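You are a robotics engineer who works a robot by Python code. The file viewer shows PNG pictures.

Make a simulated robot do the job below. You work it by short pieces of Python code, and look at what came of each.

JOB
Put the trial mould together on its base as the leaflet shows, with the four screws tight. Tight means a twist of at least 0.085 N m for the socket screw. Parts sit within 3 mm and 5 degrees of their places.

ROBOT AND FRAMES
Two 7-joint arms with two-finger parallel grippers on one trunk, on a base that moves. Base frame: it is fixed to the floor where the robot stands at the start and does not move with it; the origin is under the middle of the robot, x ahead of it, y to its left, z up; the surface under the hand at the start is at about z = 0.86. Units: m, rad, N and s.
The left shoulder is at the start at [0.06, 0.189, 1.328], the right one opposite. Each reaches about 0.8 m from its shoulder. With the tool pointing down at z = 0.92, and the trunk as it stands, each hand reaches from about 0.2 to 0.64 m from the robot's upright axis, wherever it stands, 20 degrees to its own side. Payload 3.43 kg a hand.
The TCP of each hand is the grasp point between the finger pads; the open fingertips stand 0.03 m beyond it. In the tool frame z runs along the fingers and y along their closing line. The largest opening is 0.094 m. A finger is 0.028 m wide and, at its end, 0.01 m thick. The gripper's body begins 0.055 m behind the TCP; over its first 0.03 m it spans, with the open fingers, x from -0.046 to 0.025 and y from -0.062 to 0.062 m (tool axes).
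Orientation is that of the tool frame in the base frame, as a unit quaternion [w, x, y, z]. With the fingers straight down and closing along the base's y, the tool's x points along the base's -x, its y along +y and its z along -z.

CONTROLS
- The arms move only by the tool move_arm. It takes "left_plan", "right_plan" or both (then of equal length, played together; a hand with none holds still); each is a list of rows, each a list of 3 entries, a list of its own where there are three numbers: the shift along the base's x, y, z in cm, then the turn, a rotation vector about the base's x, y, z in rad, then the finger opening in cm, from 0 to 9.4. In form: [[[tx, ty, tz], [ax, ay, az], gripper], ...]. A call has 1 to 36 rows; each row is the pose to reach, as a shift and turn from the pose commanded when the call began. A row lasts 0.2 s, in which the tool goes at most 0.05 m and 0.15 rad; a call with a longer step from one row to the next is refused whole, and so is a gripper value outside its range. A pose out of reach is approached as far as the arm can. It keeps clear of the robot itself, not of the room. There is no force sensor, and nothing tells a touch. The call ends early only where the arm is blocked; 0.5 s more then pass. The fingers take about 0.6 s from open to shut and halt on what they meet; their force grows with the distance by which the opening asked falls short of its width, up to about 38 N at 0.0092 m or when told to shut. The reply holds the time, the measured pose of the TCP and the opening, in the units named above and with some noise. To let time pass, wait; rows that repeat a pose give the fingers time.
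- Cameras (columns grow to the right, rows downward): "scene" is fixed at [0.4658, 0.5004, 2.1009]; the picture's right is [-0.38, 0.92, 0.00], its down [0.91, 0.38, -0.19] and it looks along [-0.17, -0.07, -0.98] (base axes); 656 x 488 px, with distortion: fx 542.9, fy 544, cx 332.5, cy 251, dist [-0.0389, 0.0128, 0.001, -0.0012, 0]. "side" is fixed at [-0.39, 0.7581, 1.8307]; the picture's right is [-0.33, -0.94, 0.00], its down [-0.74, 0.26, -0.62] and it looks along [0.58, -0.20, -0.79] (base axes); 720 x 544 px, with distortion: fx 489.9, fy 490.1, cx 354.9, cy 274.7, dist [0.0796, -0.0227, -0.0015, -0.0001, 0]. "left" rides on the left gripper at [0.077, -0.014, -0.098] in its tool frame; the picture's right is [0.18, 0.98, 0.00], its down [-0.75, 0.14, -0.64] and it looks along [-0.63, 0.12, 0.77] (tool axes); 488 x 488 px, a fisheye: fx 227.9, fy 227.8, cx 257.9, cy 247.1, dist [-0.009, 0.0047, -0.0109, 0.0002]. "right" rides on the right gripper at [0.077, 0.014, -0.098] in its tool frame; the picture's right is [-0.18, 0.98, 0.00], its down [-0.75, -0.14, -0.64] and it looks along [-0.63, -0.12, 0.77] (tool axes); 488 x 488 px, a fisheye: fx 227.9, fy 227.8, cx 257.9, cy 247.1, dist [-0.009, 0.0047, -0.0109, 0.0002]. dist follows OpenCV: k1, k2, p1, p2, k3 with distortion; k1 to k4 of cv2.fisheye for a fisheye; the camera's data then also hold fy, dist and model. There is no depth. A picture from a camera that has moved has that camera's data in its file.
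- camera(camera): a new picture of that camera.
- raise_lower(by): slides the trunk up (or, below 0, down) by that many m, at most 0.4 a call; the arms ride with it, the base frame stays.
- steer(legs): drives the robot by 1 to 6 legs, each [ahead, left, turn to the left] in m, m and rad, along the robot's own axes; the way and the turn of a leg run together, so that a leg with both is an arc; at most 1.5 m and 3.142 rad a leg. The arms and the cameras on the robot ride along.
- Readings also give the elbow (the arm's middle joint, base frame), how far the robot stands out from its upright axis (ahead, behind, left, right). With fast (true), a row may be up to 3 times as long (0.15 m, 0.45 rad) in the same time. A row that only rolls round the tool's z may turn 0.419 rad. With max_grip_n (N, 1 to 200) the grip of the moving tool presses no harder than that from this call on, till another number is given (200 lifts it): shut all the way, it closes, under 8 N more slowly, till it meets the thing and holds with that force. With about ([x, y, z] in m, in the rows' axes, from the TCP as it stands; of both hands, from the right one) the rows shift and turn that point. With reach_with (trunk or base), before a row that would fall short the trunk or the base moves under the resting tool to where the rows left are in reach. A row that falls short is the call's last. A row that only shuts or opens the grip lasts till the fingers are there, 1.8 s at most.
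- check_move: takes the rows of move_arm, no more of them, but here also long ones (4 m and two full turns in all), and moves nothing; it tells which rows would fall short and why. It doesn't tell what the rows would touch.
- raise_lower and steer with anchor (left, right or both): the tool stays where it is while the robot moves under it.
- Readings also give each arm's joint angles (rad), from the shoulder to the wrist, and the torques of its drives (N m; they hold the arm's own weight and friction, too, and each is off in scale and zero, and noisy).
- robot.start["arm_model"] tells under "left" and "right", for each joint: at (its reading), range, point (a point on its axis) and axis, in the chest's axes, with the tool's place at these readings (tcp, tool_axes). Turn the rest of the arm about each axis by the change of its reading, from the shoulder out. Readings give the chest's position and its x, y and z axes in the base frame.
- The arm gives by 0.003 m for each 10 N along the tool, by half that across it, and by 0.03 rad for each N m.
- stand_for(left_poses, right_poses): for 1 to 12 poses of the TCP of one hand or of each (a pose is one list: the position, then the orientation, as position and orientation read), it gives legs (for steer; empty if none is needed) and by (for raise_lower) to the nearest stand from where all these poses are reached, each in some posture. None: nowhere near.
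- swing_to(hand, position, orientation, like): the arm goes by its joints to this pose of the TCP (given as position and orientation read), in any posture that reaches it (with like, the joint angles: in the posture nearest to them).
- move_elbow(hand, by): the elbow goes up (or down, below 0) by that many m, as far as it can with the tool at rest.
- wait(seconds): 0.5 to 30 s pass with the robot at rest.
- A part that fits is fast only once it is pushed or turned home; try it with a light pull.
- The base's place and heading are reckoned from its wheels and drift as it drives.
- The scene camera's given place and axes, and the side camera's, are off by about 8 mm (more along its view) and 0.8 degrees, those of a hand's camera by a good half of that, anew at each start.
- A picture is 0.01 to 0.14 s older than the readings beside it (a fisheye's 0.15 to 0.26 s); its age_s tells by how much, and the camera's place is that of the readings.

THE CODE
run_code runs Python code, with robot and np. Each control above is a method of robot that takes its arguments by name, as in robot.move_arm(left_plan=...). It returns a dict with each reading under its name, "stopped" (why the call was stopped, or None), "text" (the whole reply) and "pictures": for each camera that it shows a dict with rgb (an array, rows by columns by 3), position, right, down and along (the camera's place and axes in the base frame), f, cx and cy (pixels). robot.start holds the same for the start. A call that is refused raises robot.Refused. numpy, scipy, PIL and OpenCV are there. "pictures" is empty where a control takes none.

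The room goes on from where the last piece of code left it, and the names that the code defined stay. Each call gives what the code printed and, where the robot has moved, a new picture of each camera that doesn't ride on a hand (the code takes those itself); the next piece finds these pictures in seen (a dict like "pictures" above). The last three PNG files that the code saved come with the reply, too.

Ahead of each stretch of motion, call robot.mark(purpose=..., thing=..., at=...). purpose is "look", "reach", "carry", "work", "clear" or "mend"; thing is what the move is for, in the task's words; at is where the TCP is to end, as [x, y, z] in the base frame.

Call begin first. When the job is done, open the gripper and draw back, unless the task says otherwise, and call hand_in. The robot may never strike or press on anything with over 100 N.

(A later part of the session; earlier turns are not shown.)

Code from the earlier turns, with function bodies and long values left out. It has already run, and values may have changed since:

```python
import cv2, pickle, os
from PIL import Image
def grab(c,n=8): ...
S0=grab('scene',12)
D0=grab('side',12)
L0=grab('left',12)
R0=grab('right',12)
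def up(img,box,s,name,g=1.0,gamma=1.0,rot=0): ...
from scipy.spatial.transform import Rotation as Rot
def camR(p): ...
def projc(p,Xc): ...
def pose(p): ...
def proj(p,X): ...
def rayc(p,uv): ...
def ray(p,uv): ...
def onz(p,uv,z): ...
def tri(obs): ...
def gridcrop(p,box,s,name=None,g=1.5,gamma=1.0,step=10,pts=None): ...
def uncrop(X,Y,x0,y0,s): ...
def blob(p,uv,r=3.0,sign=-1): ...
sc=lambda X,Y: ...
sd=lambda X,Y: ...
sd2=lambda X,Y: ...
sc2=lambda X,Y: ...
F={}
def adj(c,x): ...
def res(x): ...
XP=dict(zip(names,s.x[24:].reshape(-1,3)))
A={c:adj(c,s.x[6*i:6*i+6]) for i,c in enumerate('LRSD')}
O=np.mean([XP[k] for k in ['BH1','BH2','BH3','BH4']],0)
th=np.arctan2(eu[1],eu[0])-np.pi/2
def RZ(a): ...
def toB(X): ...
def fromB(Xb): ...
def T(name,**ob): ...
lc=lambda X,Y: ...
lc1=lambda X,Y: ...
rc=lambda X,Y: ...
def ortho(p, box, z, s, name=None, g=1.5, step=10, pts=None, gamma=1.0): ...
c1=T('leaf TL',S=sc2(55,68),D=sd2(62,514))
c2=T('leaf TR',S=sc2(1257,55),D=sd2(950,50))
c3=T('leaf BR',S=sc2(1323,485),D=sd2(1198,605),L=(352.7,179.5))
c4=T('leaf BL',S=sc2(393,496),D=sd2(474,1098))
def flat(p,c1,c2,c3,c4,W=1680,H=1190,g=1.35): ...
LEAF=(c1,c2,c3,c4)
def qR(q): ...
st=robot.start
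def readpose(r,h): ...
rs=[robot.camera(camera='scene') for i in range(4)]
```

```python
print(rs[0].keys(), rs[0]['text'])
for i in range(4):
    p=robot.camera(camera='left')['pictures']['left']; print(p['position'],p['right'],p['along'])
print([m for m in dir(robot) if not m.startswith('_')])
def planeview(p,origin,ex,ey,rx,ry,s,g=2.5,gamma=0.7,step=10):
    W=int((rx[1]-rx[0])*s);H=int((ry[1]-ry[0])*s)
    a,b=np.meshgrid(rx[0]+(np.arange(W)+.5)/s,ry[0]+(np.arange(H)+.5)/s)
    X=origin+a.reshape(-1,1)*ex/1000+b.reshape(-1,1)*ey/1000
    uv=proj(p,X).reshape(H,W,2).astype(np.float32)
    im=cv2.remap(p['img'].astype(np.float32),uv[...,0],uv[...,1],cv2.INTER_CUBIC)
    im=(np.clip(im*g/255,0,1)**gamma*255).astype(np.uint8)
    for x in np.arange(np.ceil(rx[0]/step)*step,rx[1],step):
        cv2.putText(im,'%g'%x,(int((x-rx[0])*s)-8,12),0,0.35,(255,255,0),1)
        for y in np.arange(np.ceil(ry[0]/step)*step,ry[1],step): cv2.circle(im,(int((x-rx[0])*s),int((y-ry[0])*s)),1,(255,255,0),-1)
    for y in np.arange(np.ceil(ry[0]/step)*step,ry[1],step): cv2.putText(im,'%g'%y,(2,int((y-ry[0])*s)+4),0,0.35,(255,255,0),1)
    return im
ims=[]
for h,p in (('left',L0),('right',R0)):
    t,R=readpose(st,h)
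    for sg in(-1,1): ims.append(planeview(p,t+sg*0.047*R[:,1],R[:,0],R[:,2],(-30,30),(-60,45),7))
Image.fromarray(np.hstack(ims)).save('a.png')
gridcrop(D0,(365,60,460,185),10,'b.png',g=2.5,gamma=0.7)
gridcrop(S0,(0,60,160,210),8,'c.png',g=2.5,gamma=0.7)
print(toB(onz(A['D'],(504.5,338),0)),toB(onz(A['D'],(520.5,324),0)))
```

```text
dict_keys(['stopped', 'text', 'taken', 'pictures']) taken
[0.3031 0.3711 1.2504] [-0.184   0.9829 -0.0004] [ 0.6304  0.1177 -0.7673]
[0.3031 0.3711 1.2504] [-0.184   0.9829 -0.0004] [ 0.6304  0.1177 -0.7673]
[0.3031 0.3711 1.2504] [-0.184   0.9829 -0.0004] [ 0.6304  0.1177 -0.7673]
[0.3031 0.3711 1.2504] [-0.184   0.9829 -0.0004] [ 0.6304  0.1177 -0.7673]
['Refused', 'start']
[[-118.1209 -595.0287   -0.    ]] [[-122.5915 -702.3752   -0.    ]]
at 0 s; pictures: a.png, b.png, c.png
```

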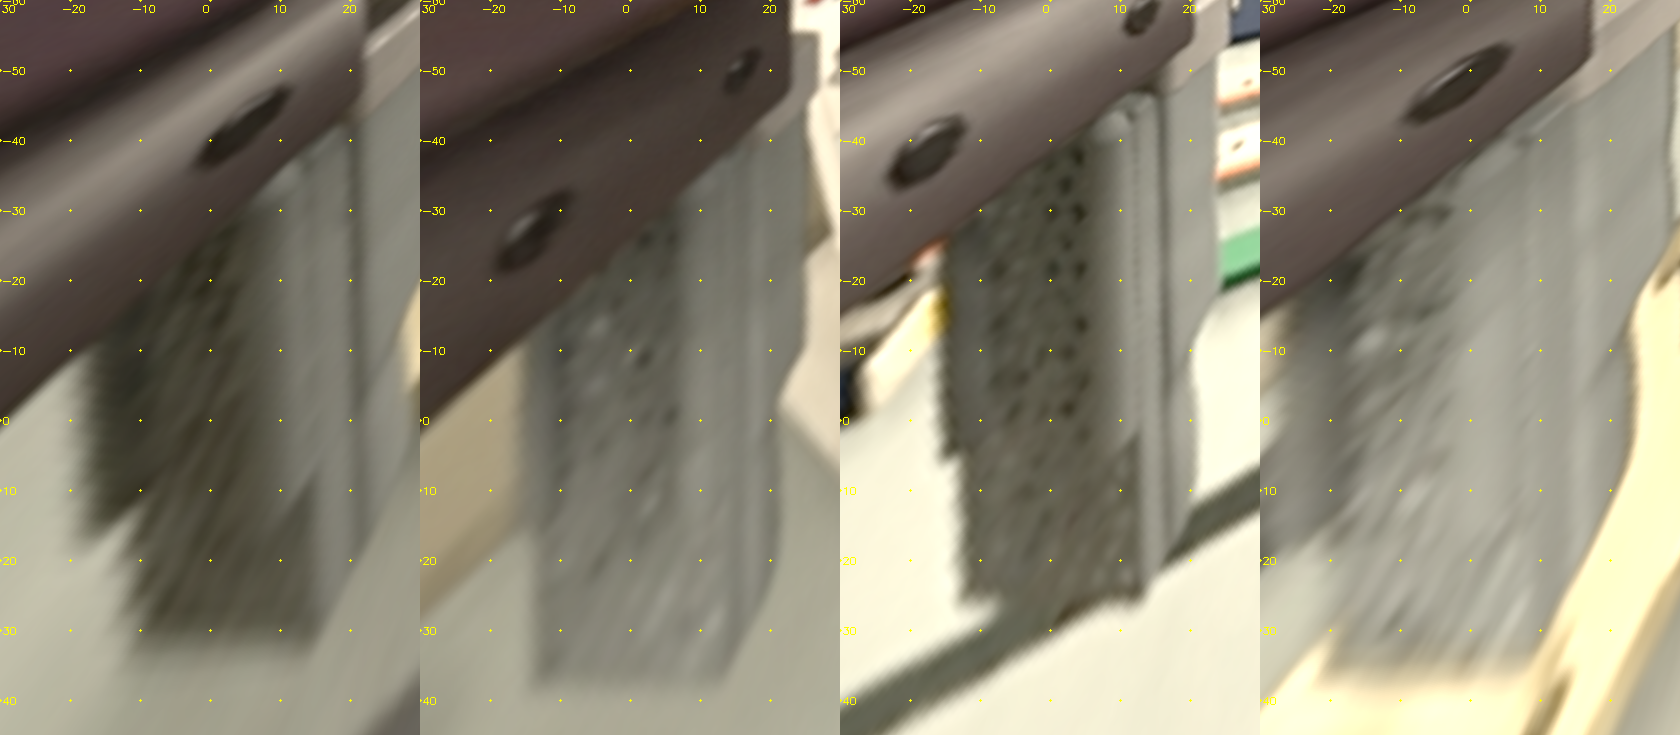

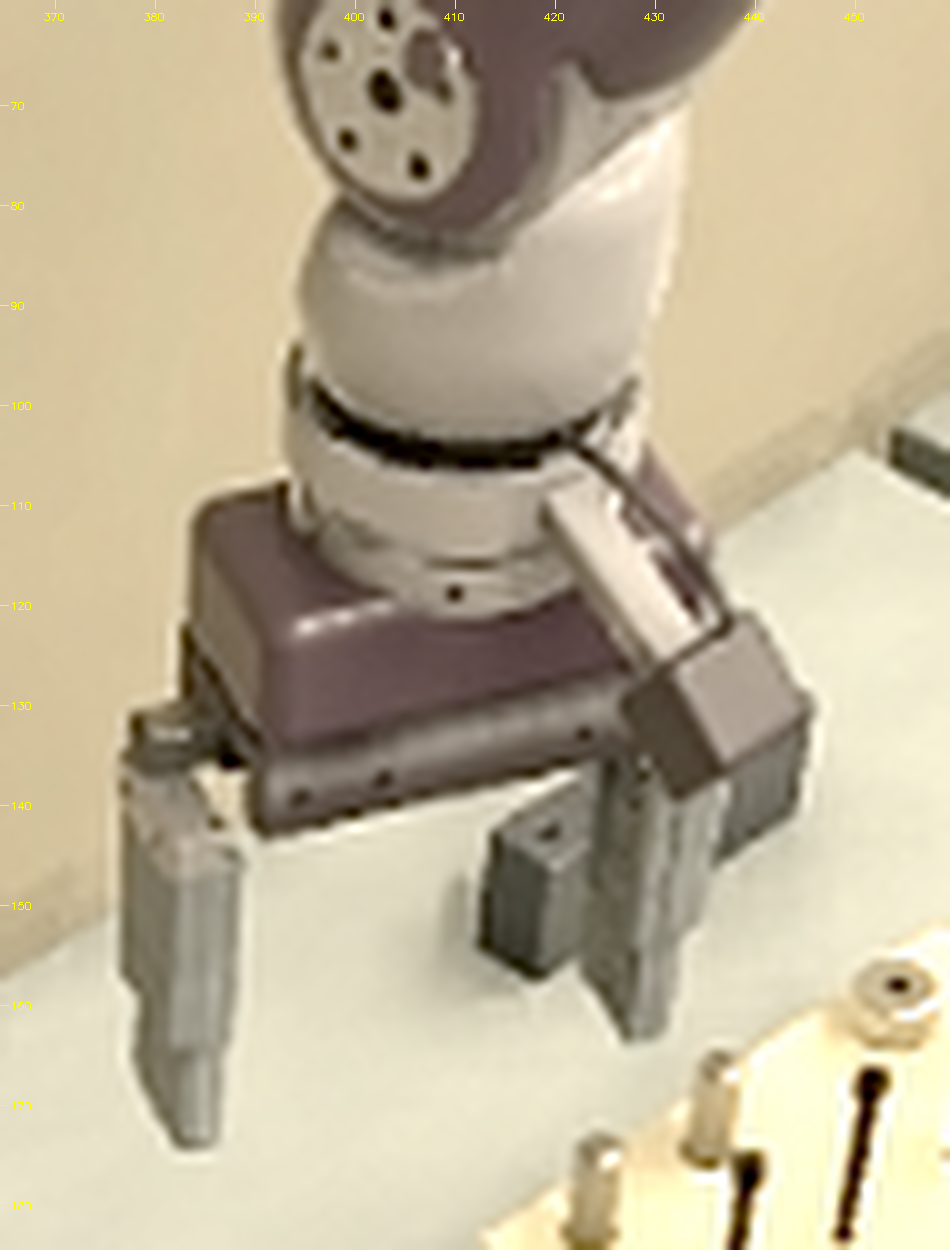

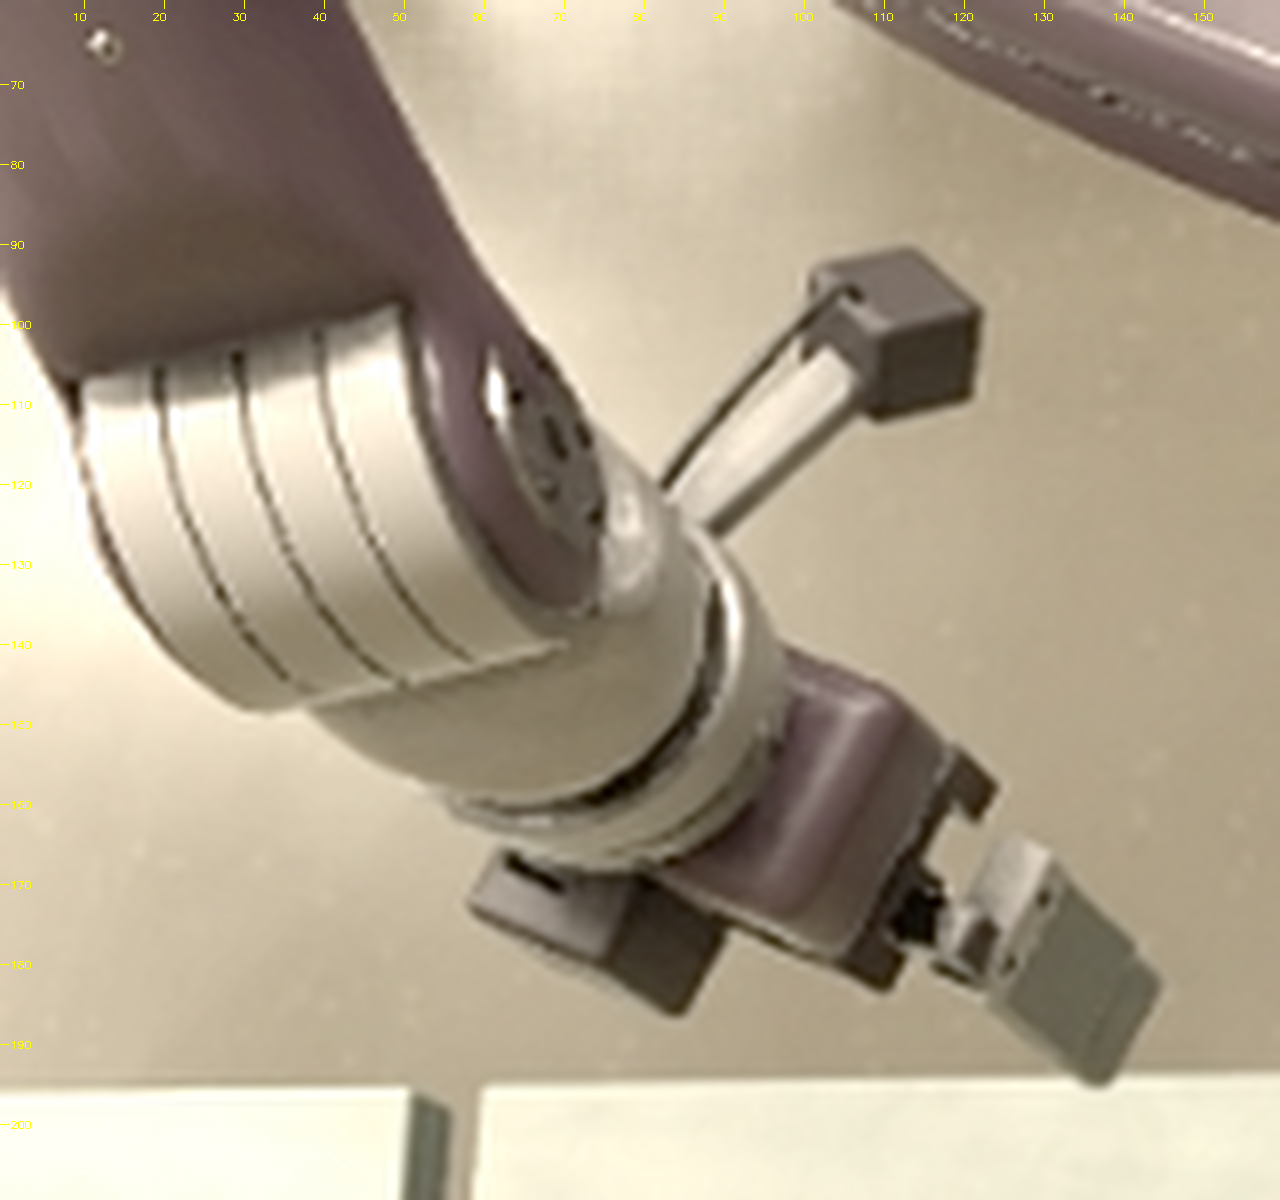

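```python
from scipy.interpolate import CubicSpline
from scipy.spatial.transform import Slerp
HANDS=('left','right')
# reading frame (m) -> bench frame (mm): X_B = RZ(-th)(X-O)
STAND=[dict(th=th,O=np.array([O[0],O[1],0.0]))]
def r2b(X,k=-1): s=STAND[k]; return (np.array(X,float)-s['O'])@RZ(s['th'])*1000
def b2r(X,k=-1): s=STAND[k]; return np.array(X,float)/1000@RZ(s['th']).T+s['O']
def Rr2b(R,k=-1): return RZ(STAND[k]['th']).T@R
def Rb2r(R,k=-1): return RZ(STAND[k]['th'])@R
R_DOWN=np.diag([-1.0,1.0,-1.0])
def TR(yaw=0,lean=0):
    # tool pointing down, camera toward -x when yaw=0; lean>0 tips the fingers away from the camera side
    return RZ(np.radians(yaw))@Rot.from_euler('y',-np.radians(lean)).as_matrix()@R_DOWN
LAST=dict(st); LOG=[]
CMD={h:[np.array(st[h+'_position'],float),R_DOWN.copy()] for h in HANDS}
def cmdB(h): return r2b(CMD[h][0]),Rr2b(CMD[h][1])
def rv(R): return Rot.from_matrix(R).as_rotvec()
def status(r=None,hs=HANDS):
    r=r or LAST
    for h in hs:
        t,R=readpose(r,h)
        print(h,'B',r2b(t).round(1),'err',(r2b(t)-cmdB(h)[0]).round(1),'rot',np.degrees(rv(Rr2b(R)@cmdB(h)[1].T)).round(2),'grip %.1f'%(r[h+'_gripper_width']*1000),'q',np.round(r[h+'_joint angles'],2),'tau',r[h+'_joint torques'])
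    print('t',r['time_s'],'stopped',r['stopped'],'chest z',r['chest position'][2])
GR={'left':94.0,'right':94.0}
def path(h,pts,R=None,grip=None,n=None,vmax=42,wmax=0.13,rwin=(0,1),gwin=(0,1),ease=True,start=None):
    # smooth rows through bench points; returns list of (pos,R,grip)
    p0,R0=cmdB(h) if start is None else start[:2]; g0=GR[h] if start is None else start[2]
    R=R0 if R is None else R; grip=g0 if grip is None else grip
    P=np.array([p0]+[np.array(p,float) for p in np.atleast_2d(pts)])
    # polyline with rounded corners
    Q=P.copy()
    for it in range(4):
        if len(Q)<3: break
        N=[Q[0]]
        for i in range(1,len(Q)-1):
            N+= [Q[i]+0.25*(Q[i-1]-Q[i]),Q[i]+0.25*(Q[i+1]-Q[i])]
        Q=np.array(N+[Q[-1]])
    d=np.r_[0,np.cumsum(np.linalg.norm(np.diff(Q,axis=0),axis=1)+1e-9)]
    w=rv(R@R0.T) if not isinstance(R,(float,int)) else np.array([0,0,R])
    def prof(n):
        t=np.arange(1,n+1)/n
        if not ease: return t
        tt=np.linspace(0,1,401); v=np.clip(np.minimum(tt,1-tt)/0.3,0,1); v=v*v*(3-2*v); c=np.cumsum(v); c=(c-c[0])/(c[-1]-c[0])
        return np.interp(t,tt,c)
    def build(n):
        s=prof(n); t=np.arange(1,n+1)/n
        pos=np.stack([np.interp(s*d[-1],d,Q[:,i]) for i in range(3)],1)
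        a=np.clip((s-rwin[0])/(rwin[1]-rwin[0]),0,1); b=np.clip((t-gwin[0])/(gwin[1]-gwin[0]),0,1)
        ok=np.max(np.diff(np.r_[0,s]))*d[-1]<=vmax and np.max(np.diff(np.r_[0,a]))*np.linalg.norm(w)<=wmax
        return ok,[(pos[i],Rot.from_rotvec(w*a[i]).as_matrix()@R0,g0+(grip-g0)*b[i]) for i in range(n)]
    if n is not None: return build(n)[1]
    for n in range(2,200):
        ok,rows=build(n)
        if ok: return rows
def torows(h,rows):
    p0,R0=CMD[h]
    return [[((b2r(p)-p0)*100).tolist(),rv(Rb2r(R)@R0.T).tolist(),float(np.clip(g,0,94))/10] for p,R,g in rows]
def pad(a,b):
    n=max(len(a),len(b)); return a+[a[-1]]*(n-len(a)),b+[b[-1]]*(n-len(b))
def check(left=None,right=None):
    if left and right: left,right=pad(left,right)
    kw={h+'_plan':torows(h,r) for h,r in (('left',left),('right',right)) if r}
    print(robot.check_move(**kw)['text'])
def play(left=None,right=None,show=True,**opt):
    global LAST
    if left and right: left,right=pad(left,right)
    pl={h:r for h,r in (('left',left),('right',right)) if r}
    r=robot.move_arm(**{h+'_plan':torows(h,x) for h,x in pl.items()},**opt)
    for h,x in pl.items():
        CMD[h]=[b2r(x[-1][0]),Rb2r(x[-1][1])]; GR[h]=x[-1][2]
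    LAST=r; LOG.append((len(STAND)-1,{h:(CMD[h][0].copy(),CMD[h][1].copy()) for h in HANDS},{k:v for k,v in r.items() if k!='pictures'}))
    if r['stopped']: print('STOPPED',r['text'])
    if show: status(r,tuple(pl))
    return r
def mark(purpose,thing,at): robot.mark(purpose=purpose,thing=thing,at=[float(v) for v in b2r(at)])
def robotB():
    x,y,a=LAST['robot x, y, heading']; return r2b([x,y,0])[:2],np.degrees(a-STAND[-1]['th'])
def drive(xy,heading):
    global LAST
    x,y,a=LAST['robot x, y, heading']; tgt=b2r([xy[0],xy[1],0]); phi=np.radians(heading)+STAND[-1]['th']-a
    d=(RZ(a).T@(tgt-[x,y,0]))[:2]
    if abs(phi)>1e-4:
        V=np.array([[np.sin(phi),-(1-np.cos(phi))],[1-np.cos(phi),np.sin(phi)]])/phi; d=np.linalg.solve(V,d)
    r=robot.steer(legs=[[float(d[0]),float(d[1]),float(phi)]])
    x2,y2,a2=r['robot x, y, heading']
    for h in HANDS:
        CMD[h]=[RZ(a2-a)@(CMD[h][0]-[x,y,0])+[x2,y2,0],RZ(a2-a)@CMD[h][1]]
    LAST=r; STAND.append(dict(STAND[-1])); print(r['text']); print(robotB()); status(r); return r
PICS=[]
def snap(c,n=4):
    p=grab(c,n); p['stand']=len(STAND)-1; p['id']=len(PICS); p['obs']={}
    if c in HANDS: p['read']=readpose(LAST,c); p['grip']=LAST[c+'_gripper_width']*1000; p['q']=LAST[c+'_joint angles']; p['cmd']=(CMD[c][0].copy(),CMD[c][1].copy())
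    p.pop('rgb'); PICS.append(p); return p
for k,p in (('S',S0),('D',D0),('L',L0),('R',R0)):
    p['stand']=0; p['id']=len(PICS); p['obs']=dict(F[k]); PICS.append(p)
    if p['cam'] in HANDS: p['read']=readpose(st,p['cam']); p['grip']=94.0; p['cmd']=tuple(CMD[p['cam']])
def quat(R): q=Rot.from_matrix(R).as_quat(); return [q[3],q[0],q[1],q[2]]
mark('reach','the two rails',(113,-159,990))
r=drive((-325,-230),30)
```

```text
time_s: 3.3
left_position: [0.0071, 0.6045, 1.1525]
left_orientation: [-0.001, -0.449, 0.894, -0.001]
left_gripper_width: 0.0941
left_joint angles: [0.552, 0.428, 0.305, 1.833, 0.0, 0.576, -0.552]
left_joint torques: [0.47, -14.36, -6.36, -2.24, -0.06, -0.16, 0.12]
left_elbow: [-0.0111, 0.428, 1.5655]
right_position: [0.2737, 0.3689, 1.2271]
right_orientation: [-0.002, -0.45, 0.893, -0.001]
right_gripper_width: 0.0941
right_joint angles: [-0.651, 0.276, 0.22, 1.883, 0.0, 0.764, 0.651]
right_joint torques: [-0.89, -9.43, -8.07, -3.86, -0.19, -0.21, 0.01]
right_elbow: [0.2776, 0.1534, 1.6029]
trunk travel left (down, up): [-0.9, 0.09]
robot x, y, heading: [0.0917, 0.0712, 0.932]
stands out: [0.435, 0.25, 0.448, 0.279]
chest position: [0.0904, 0.0722, 1.3272]
chest axes: [[0.5965, 0.8026, -0.0016], [-0.8026, 0.5965, -0.0013], [-0.0001, 0.0021, 1.0]]
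(array([-319.9714, -229.2434]), np.float64(29.311772603796296))
left B [-179.5  292.1 1152.5] err [-2.8 -1.2 -0.6] rot [-0.12  0.11 -0.06] grip 94.1 q [ 0.55  0.43  0.3   1.83  0.    0.58 -0.55] tau [0.47, -14.36, -6.36, -2.24, -0.06, -0.16, 0.12]
right B [ -32.3  -31.7 1227.1] err [-2.  -1.   0.6] rot [-0.12  0.22  0.09] grip 94.1 q [-0.65  0.28  0.22  1.88  0.    0.76  0.65] tau [-0.89, -9.43, -8.07, -3.86, -0.19, -0.21, 0.01]
t 3.3 stopped None chest z 1.3272
at 3 s; pictures: scene, side
```

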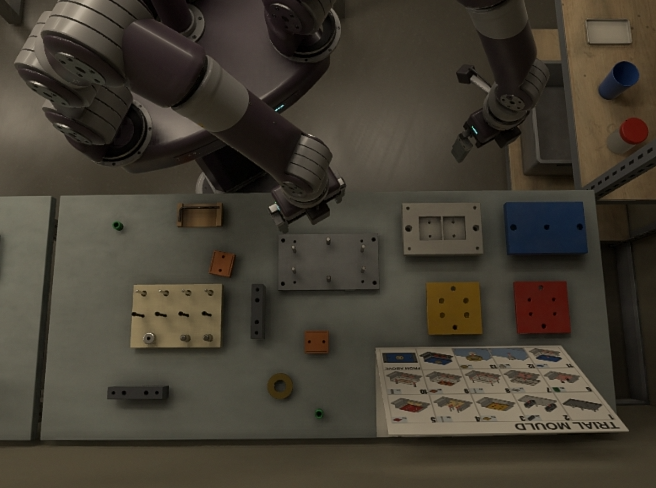

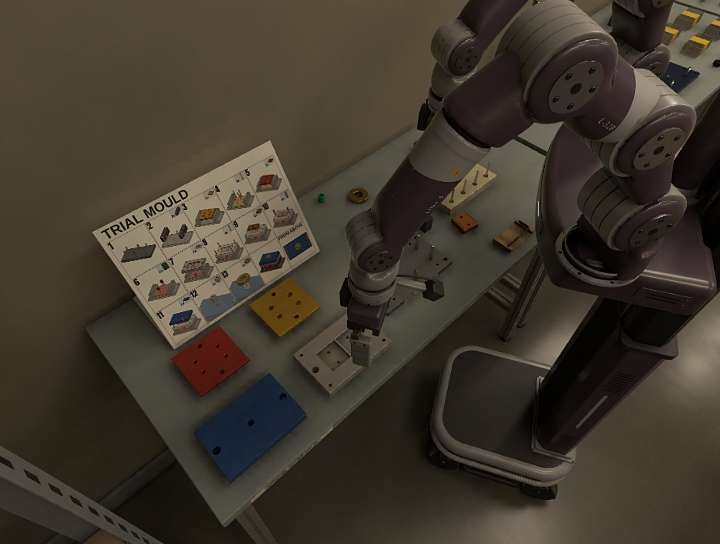

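```python
s1=snap('scene',8); d1=snap('side',4); l1=snap('left',6); r1=snap('right',6)
for p in (L0,R0,l1,r1):
    t,R=p['read']; print(p['cam'],R.T@(p['position']-t),(R.T@camR(p)).T.ravel())
print(robot.camera(camera='left')['pictures']['left']['position'],l1['position'])
a=np.hstack([up(l1['img'],(0,0,488,488),1.6,None,1.6),up(r1['img'],(0,0,488,488),1.6,None,1.6)])
Image.fromarray(a).save('a.png')
ortho(dict(A['S'],img=s1['img']),(-90,90,-130,130),869.4,6,'b.png',step=10,g=2)
```

```text
left [ 0.077  -0.0148 -0.0971] [ 0.1839  0.9829  0.0007 -0.7529  0.1414 -0.6428 -0.632   0.1177  0.766 ]
right [ 0.0769  0.0146 -0.0983] [-0.1831  0.9831 -0.0006 -0.753  -0.1407 -0.6428 -0.632  -0.1172  0.766 ]
left [ 0.0765 -0.0139 -0.0983] [ 0.1832  0.9831  0.0007 -0.7541  0.141  -0.6415 -0.6307  0.117   0.7672]
right [ 0.0778  0.0156 -0.0965] [-0.1863  0.9825  0.0017 -0.751  -0.1413 -0.645  -0.6335 -0.1214  0.7642]
[-0.0273  0.5351  1.251 ] [-0.0273  0.5351  1.251 ]
at 3 s; pictures: a.png, b.png
```

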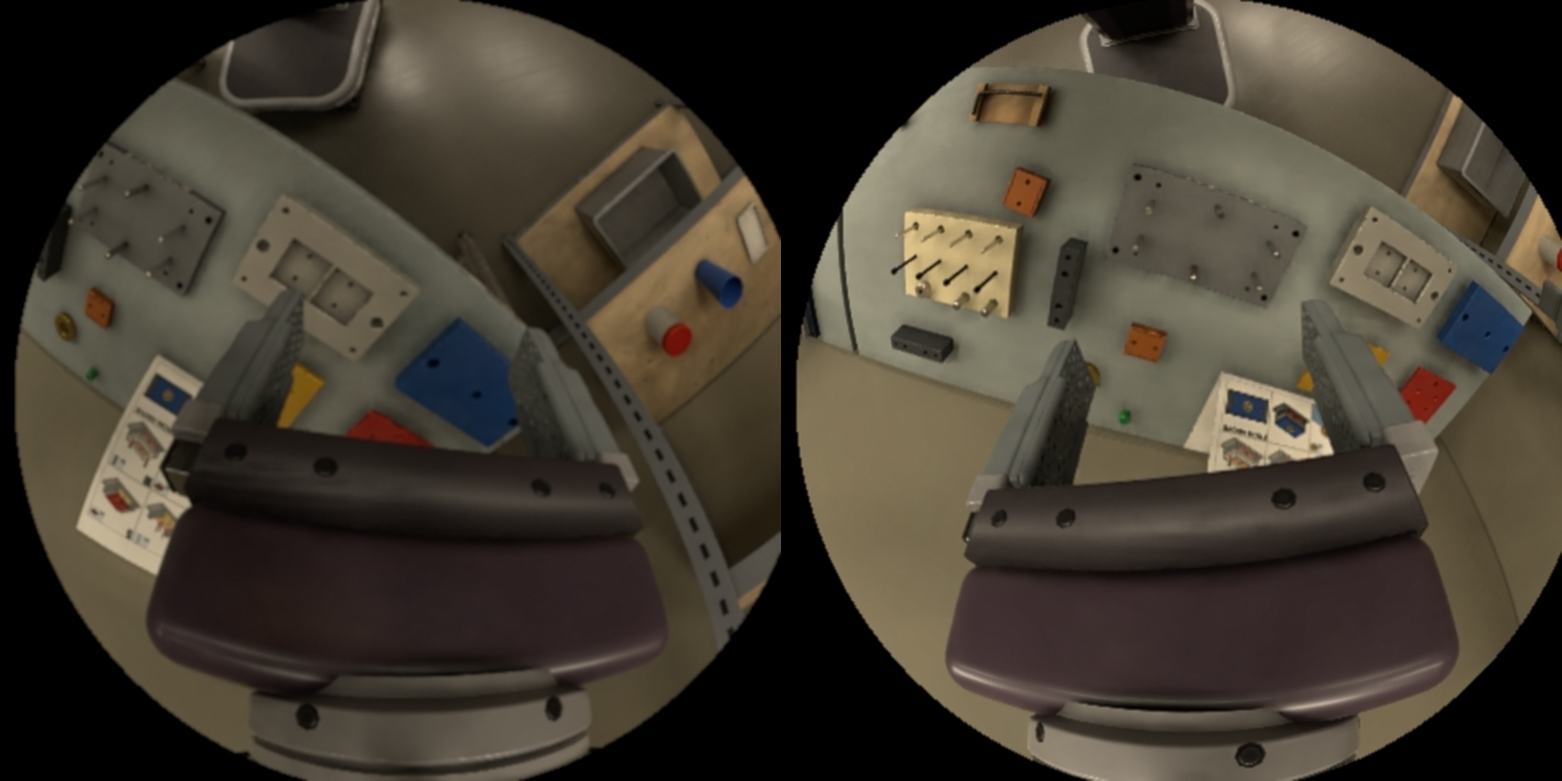

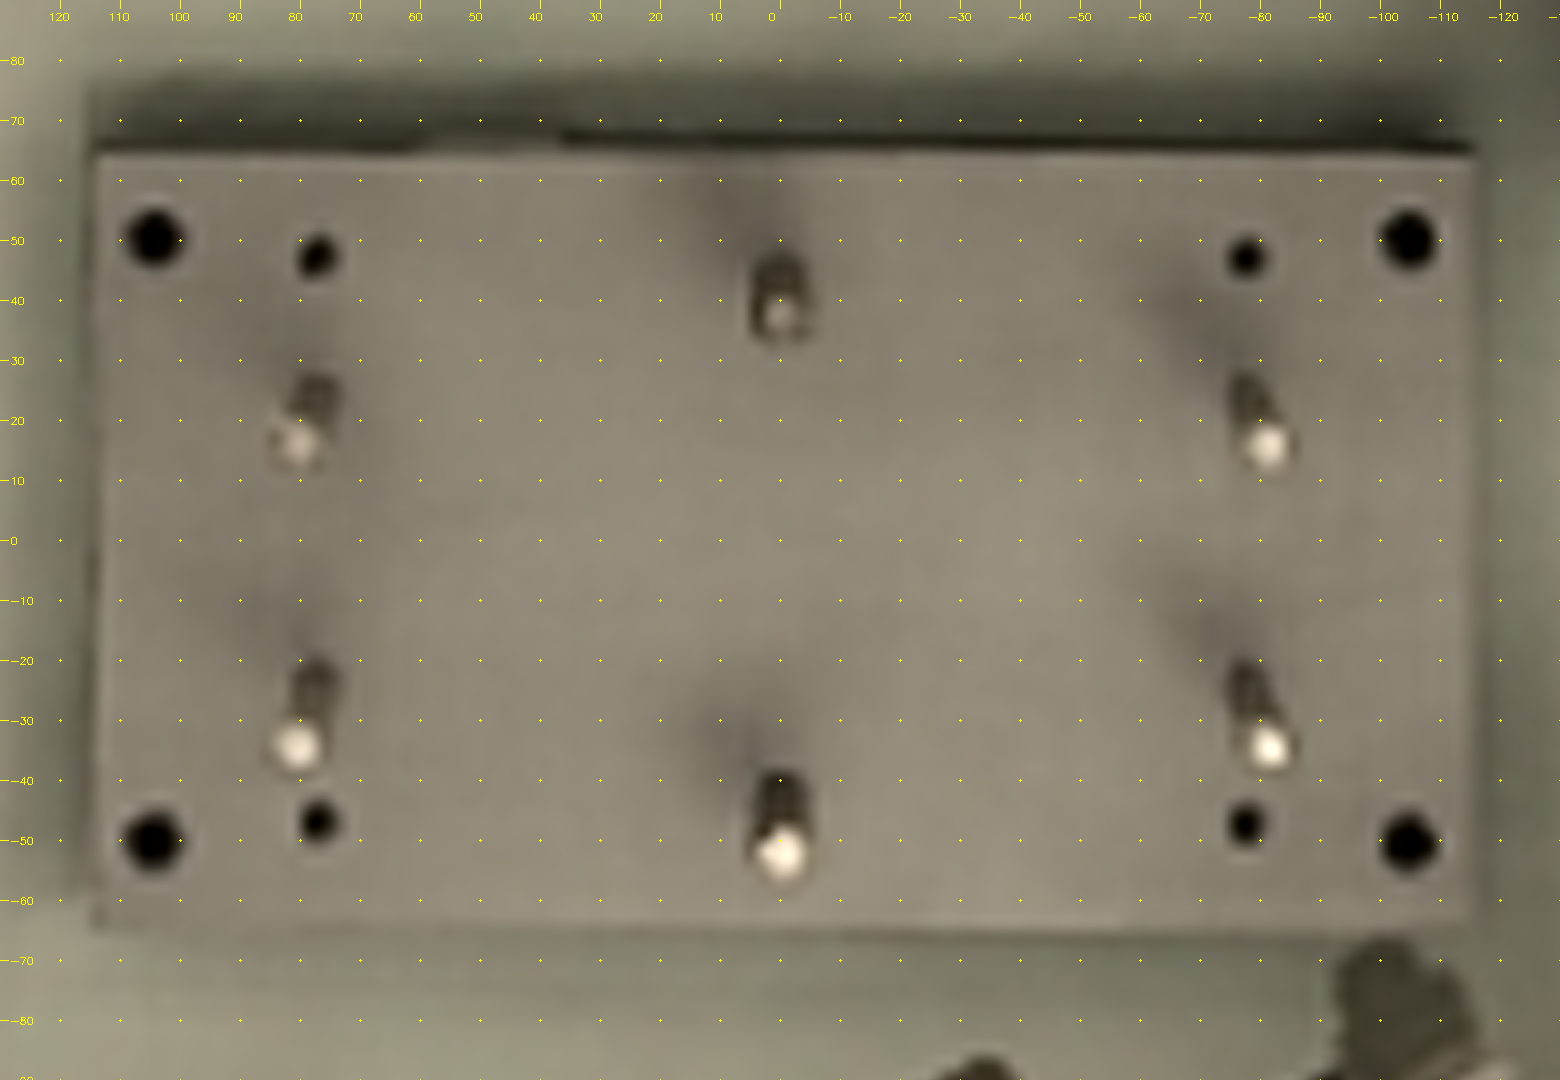

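```python
from scipy.sparse import lil_matrix
def mountnom(h):
    sg=-1 if h=='left' else 1
    c,s_=np.cos(np.radians(40)),np.sin(np.radians(40))
    R=RZ(sg*np.radians(10.58))@np.array([[0,1,0],[-c,0,-s_],[-s_,0,c]]).T
    return np.array([77.0,sg*14.4,-97.8]),R
def toolread(p):
    # tool pose in the reading frame from the picture's own camera pose
    t,R=mountnom(p['cam']); Rt=camR(p)@R.T; return np.array(p['position'])-Rt@t/1000,Rt
HE={h:np.zeros(6) for h in HANDS}
def mount(h,x=None):
    x=HE[h] if x is None else x; t,R=mountnom(h); return t+x[:3],Rot.from_rotvec(x[3:]/1000).as_matrix()@R
FIX={}
for c,k in (('scene','S'),('side','D')): FIX[c]=(RZ(th).T@A[k]['Rc'],toB(A[k]['Cc']))
def setpose(p):
    if p['cam'] in FIX: p['Rc'],p['Cc']=FIX[p['cam']]; return p
    t,R=toolread(p); t=r2b(t,p['stand']); R=Rr2b(R,p['stand']); e=p.get('e',np.zeros(6))
    t=t+e[:3]; R=Rot.from_rotvec(e[3:]/1000).as_matrix()@R; p['tool']=(t,R)
    tm,Rm=mount(p['cam']); p['Rc']=R@Rm; p['Cc']=t+R@tm; return p
MAP={k:toB(v) for k,v in XP.items()}
RAD={k:3.0 for k in MAP}
for k in MAP:
    if k[:2]=='BH': RAD[k]=4.6
    if k in('RA2','RA3','RB2','RB3'): RAD[k]=4.3
    if k in('RA1','RA4','RB1','RB4'): RAD[k]=3.5
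    if k[:2]=='Bl': RAD[k]=7
    if k in('Yn','Yf','Rf','G1'): RAD[k]=5.2
for k,v in (('C1',(-117.6,183.6,890.4)),('C2',(-117.6,338.2,890.4)),('C3',(-23.5,338.2,890.4))): MAP[k]=np.array(v); RAD[k]=3.2
NOM={'BH1':(-50,-104),'BH2':(-50,104),'BH3':(50,104),'BH4':(50,-104),'SH1':(-47,-77),'SH2':(-47,77),'SH3':(47,77),'SH4':(47,-77)}
ACTIVE=set(MAP)-{'G1','Yn'}
def rect(p,X,half,s,ch=None):
    n=int(half*s); a=np.arange(-n,n+1)/s; xx,yy=np.meshgrid(a,a,indexing='ij')
    uv=proj(p,np.stack([X[0]+xx.ravel(),X[1]+yy.ravel(),np.full(xx.size,X[2])],1)).reshape(len(a),len(a),2).astype(np.float32)
    return cv2.remap(p['img'].astype(np.float32),uv[...,0],uv[...,1],cv2.INTER_CUBIC),xx,yy
def pxsize(p,X):
    u=proj(p,[X,X+[1,0,0],X+[0,1,0]]); sv=np.linalg.svd(u[1:]-u[0])[1]; return 1/sv[1]
def hole(p,X,r,search=0):
    X=np.array(X,float); ps=pxsize(p,X); ro=r+max(1.2,1.7*ps); s=4
    im,xx,yy=rect(p,X,ro+3+search+4,s); g=im.sum(2); c=np.zeros(2)
    if search:
        resp=cv2.GaussianBlur(g,(0,0),r*s*1.2)/(cv2.GaussianBlur(g,(0,0),r*s*0.45)+8); resp[np.hypot(xx,yy)>search]=0
        i=np.unravel_index(resp.argmax(),resp.shape); c=np.array([xx[i],yy[i]])
    for it in range(6):
        d=np.hypot(xx-c[0],yy-c[1]); ring=(d>ro)&(d<ro+1.2)
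        Am=np.stack([np.ones(ring.sum()),xx[ring],yy[ring]],1); co=np.linalg.lstsq(Am,g[ring],rcond=None)[0]
        bg=np.maximum(co[0]+co[1]*xx+co[2]*yy,1); a=1-g/bg; pk=a[d<r].max()
        w=np.clip((a/max(pk,1e-3)-0.2)/0.5,0,1)*(d<ro)
        if w.sum()==0: return None
        c=np.array([(w*xx).sum(),(w*yy).sum()])/w.sum()
        if np.abs(c).max()>search+3.5: return None
    rough=np.std(g[ring]/bg[ring]); rr=np.sqrt(w.sum()/np.pi)/s
    Xn=X+[c[0],c[1],0]
    return dict(X=Xn,uv=proj(p,Xn)[0],con=pk,rough=rough,r=rr,ps=ps)
def inview(p,X):
    R,C=pose(p); v=(X-C)@R; a=np.degrees(np.arctan2(np.hypot(v[0],v[1]),v[2])); u=proj(p,X)[0]; H,W=p['img'].shape[:2]
    return a<58.5 and 4<u[0]<W-4 and 4<u[1]<H-4
def measure(p,keys=None,search=6,skip=(),verbose=True):
    out={}
    for k in sorted(keys or ACTIVE):
        if k in skip or not inview(p,MAP[k]): continue
        m=hole(p,MAP[k],RAD[k],search)
        if m and m['con']>0.3 and m['rough']<0.12 and abs(m['r']-RAD[k])<max(1.0,0.55*m['ps']) and m['ps']<3.6: out[k]=m
    p['obs']={k:m['uv'] for k,m in out.items()}
    if verbose: print(p['cam'],p['id'],{k:(m['X']-MAP[k])[:2].round(1).tolist() for k,m in out.items()})
    return out
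def show(p,box=(0,0,488,488),s=2.5,name='a.png',g=1.8,gamma=0.85,extra=None):
    a=gridcrop(p,box,s,None,g,gamma,step=20,pts=[] if extra is None else list(proj(p,extra)))
    for k,q in p['obs'].items():
        X=int((q[0]-box[0]+0.5)*s); Y=int((q[1]-box[1]+0.5)*s); cv2.drawMarker(a,(X,Y),(255,0,0),cv2.MARKER_CROSS,7); cv2.putText(a,k,(X+6,Y-6),0,0.35,(255,255,255),1)
    if name: Image.fromarray(a).save(name)
    return a
def ortho(p,box,z,s,name=None,g=1.8,step=10,pts=None,gamma=0.85):
    x0,x1,y0,y1=box
    W=int((y1-y0)*s);H=int((x1-x0)*s)
    yy,xx=np.meshgrid(y1-(np.arange(W)+0.5)/s,x1-(np.arange(H)+0.5)/s)
    uv=proj(p,np.stack([xx.ravel(),yy.ravel(),np.full(xx.size,z)],1)).reshape(H,W,2).astype(np.float32)
    a=cv2.remap(p['img'].astype(np.float32),uv[...,0],uv[...,1],cv2.INTER_CUBIC)
    a=(np.clip(a*g/255,0,1)**gamma*255).astype(np.uint8)
    for y in np.arange(np.ceil(y0/step)*step,y1,step):
        X=int((y1-y)*s); cv2.putText(a,'%g'%y,(X-12,12),0,0.35,(255,255,0),1)
        for x in np.arange(np.ceil(x0/step)*step,x1,step): cv2.circle(a,(X,int((x1-x)*s)),1,(255,255,0),-1)
    for x in np.arange(np.ceil(x0/step)*step,x1,step):
        Y=int((x1-x)*s); cv2.putText(a,'%g'%x,(2,Y+4),0,0.35,(255,255,0),1)
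    for q in ([] if pts is None else pts):
        c=(int(((y1-q[1])*s-0.5)*16),int(((x1-q[0])*s-0.5)*16))
        if len(q)>2: cv2.circle(a,c,int(q[2]*s*16),(0,255,255),1,cv2.LINE_AA,4)
        else: cv2.circle(a,c,24,(0,255,255),-1,cv2.LINE_AA,4)
    if name: Image.fromarray(a).save(name)
    return a
for p in PICS: setpose(p)
measure(s1,search=2); S0['obs']={}
measure(l1,search=9); measure(r1,search=9)
Image.fromarray(np.hstack([show(l1,s=1.7,name=None),show(r1,s=1.7,name=None)])).save('a.png')
Image.fromarray(np.hstack([gridcrop(l1,(150,170,210,240),11,None,2.2),gridcrop(l1,(305,190,365,260),11,None,2.2)])).save('b.png')
Image.fromarray(np.hstack([gridcrop(r1,(150,200,210,270),11,None,1.8),gridcrop(r1,(310,175,370,245),11,None,1.8)])).save('c.png')
```

```text
scene 4 {'BH1': [-0.3, -0.4], 'BH2': [-0.1, -0.3], 'BH3': [0.0, -0.2], 'BH4': [-0.3, -0.3], 'Bl1': [-0.1, -0.1], 'Bl2': [0.0, 0.1], 'Bl3': [0.0, 0.1], 'C1': [-0.4, -0.2], 'C2': [-0.2, -0.3], 'C3': [0.3, 0.1], 'C4': [-0.2, -0.3], 'I1a': [-0.3, -0.3], 'I1b': [-0.1, -0.1], 'I2a': [0.2, 0.3], 'I2b': [0.1, -0.1], 'RA1': [-0.4, 0.1], 'RA2': [-0.1, 0.1], 'RA3': [-0.1, 0.2], 'RA4': [0.1, 0.0], 'RB1': [-0.0, 0.1], 'RB2': [0.2, 0.3], 'RB3': [0.0, 0.1], 'RB4': [-0.1, -0.5], 'Rf': [0.1, 0.1], 'SH1': [0.1, -0.4], 'SH2': [0.3, -0.2], 'SH3': [0.4, 0.1], 'SH4': [0.5, -0.2], 'Yf': [0.2, -0.1]}
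left 6 {'BH2': [4.7, -2.1], 'BH3': [4.3, -3.5], 'Bl1': [6.6, -4.3], 'Bl2': [8.3, -4.5], 'Bl3': [9.3, -4.9], 'C1': [5.3, -1.2], 'C2': [6.2, -2.8], 'C3': [6.3, -4.1], 'C4': [5.0, -2.7], 'SH2': [3.9, -1.4], 'SH3': [3.6, -2.6]}
right 7 {'BH1': [3.5, -3.6], 'BH2': [6.7, -4.2], 'BH3': [6.2, -5.9], 'BH4': [3.6, -5.5], 'C1': [7.8, -2.8], 'C2': [10.6, -5.2], 'C3': [9.8, -6.1], 'C4': [8.1, -5.1], 'I1a': [1.7, -4.7], 'I1b': [1.5, -5.5], 'I2a': [3.8, -7.3], 'I2b': [4.0, -6.8], 'RA1': [2.5, -5.2], 'RA2': [2.9, -5.6], 'RA3': [3.2, -6.9], 'RA4': [3.4, -6.4], 'SH1': [3.6, -3.5], 'SH2': [5.6, -4.0], 'SH3': [5.6, -5.2], 'SH4': [4.4, -5.6]}
at 3 s; pictures: a.png, b.png, c.png
```

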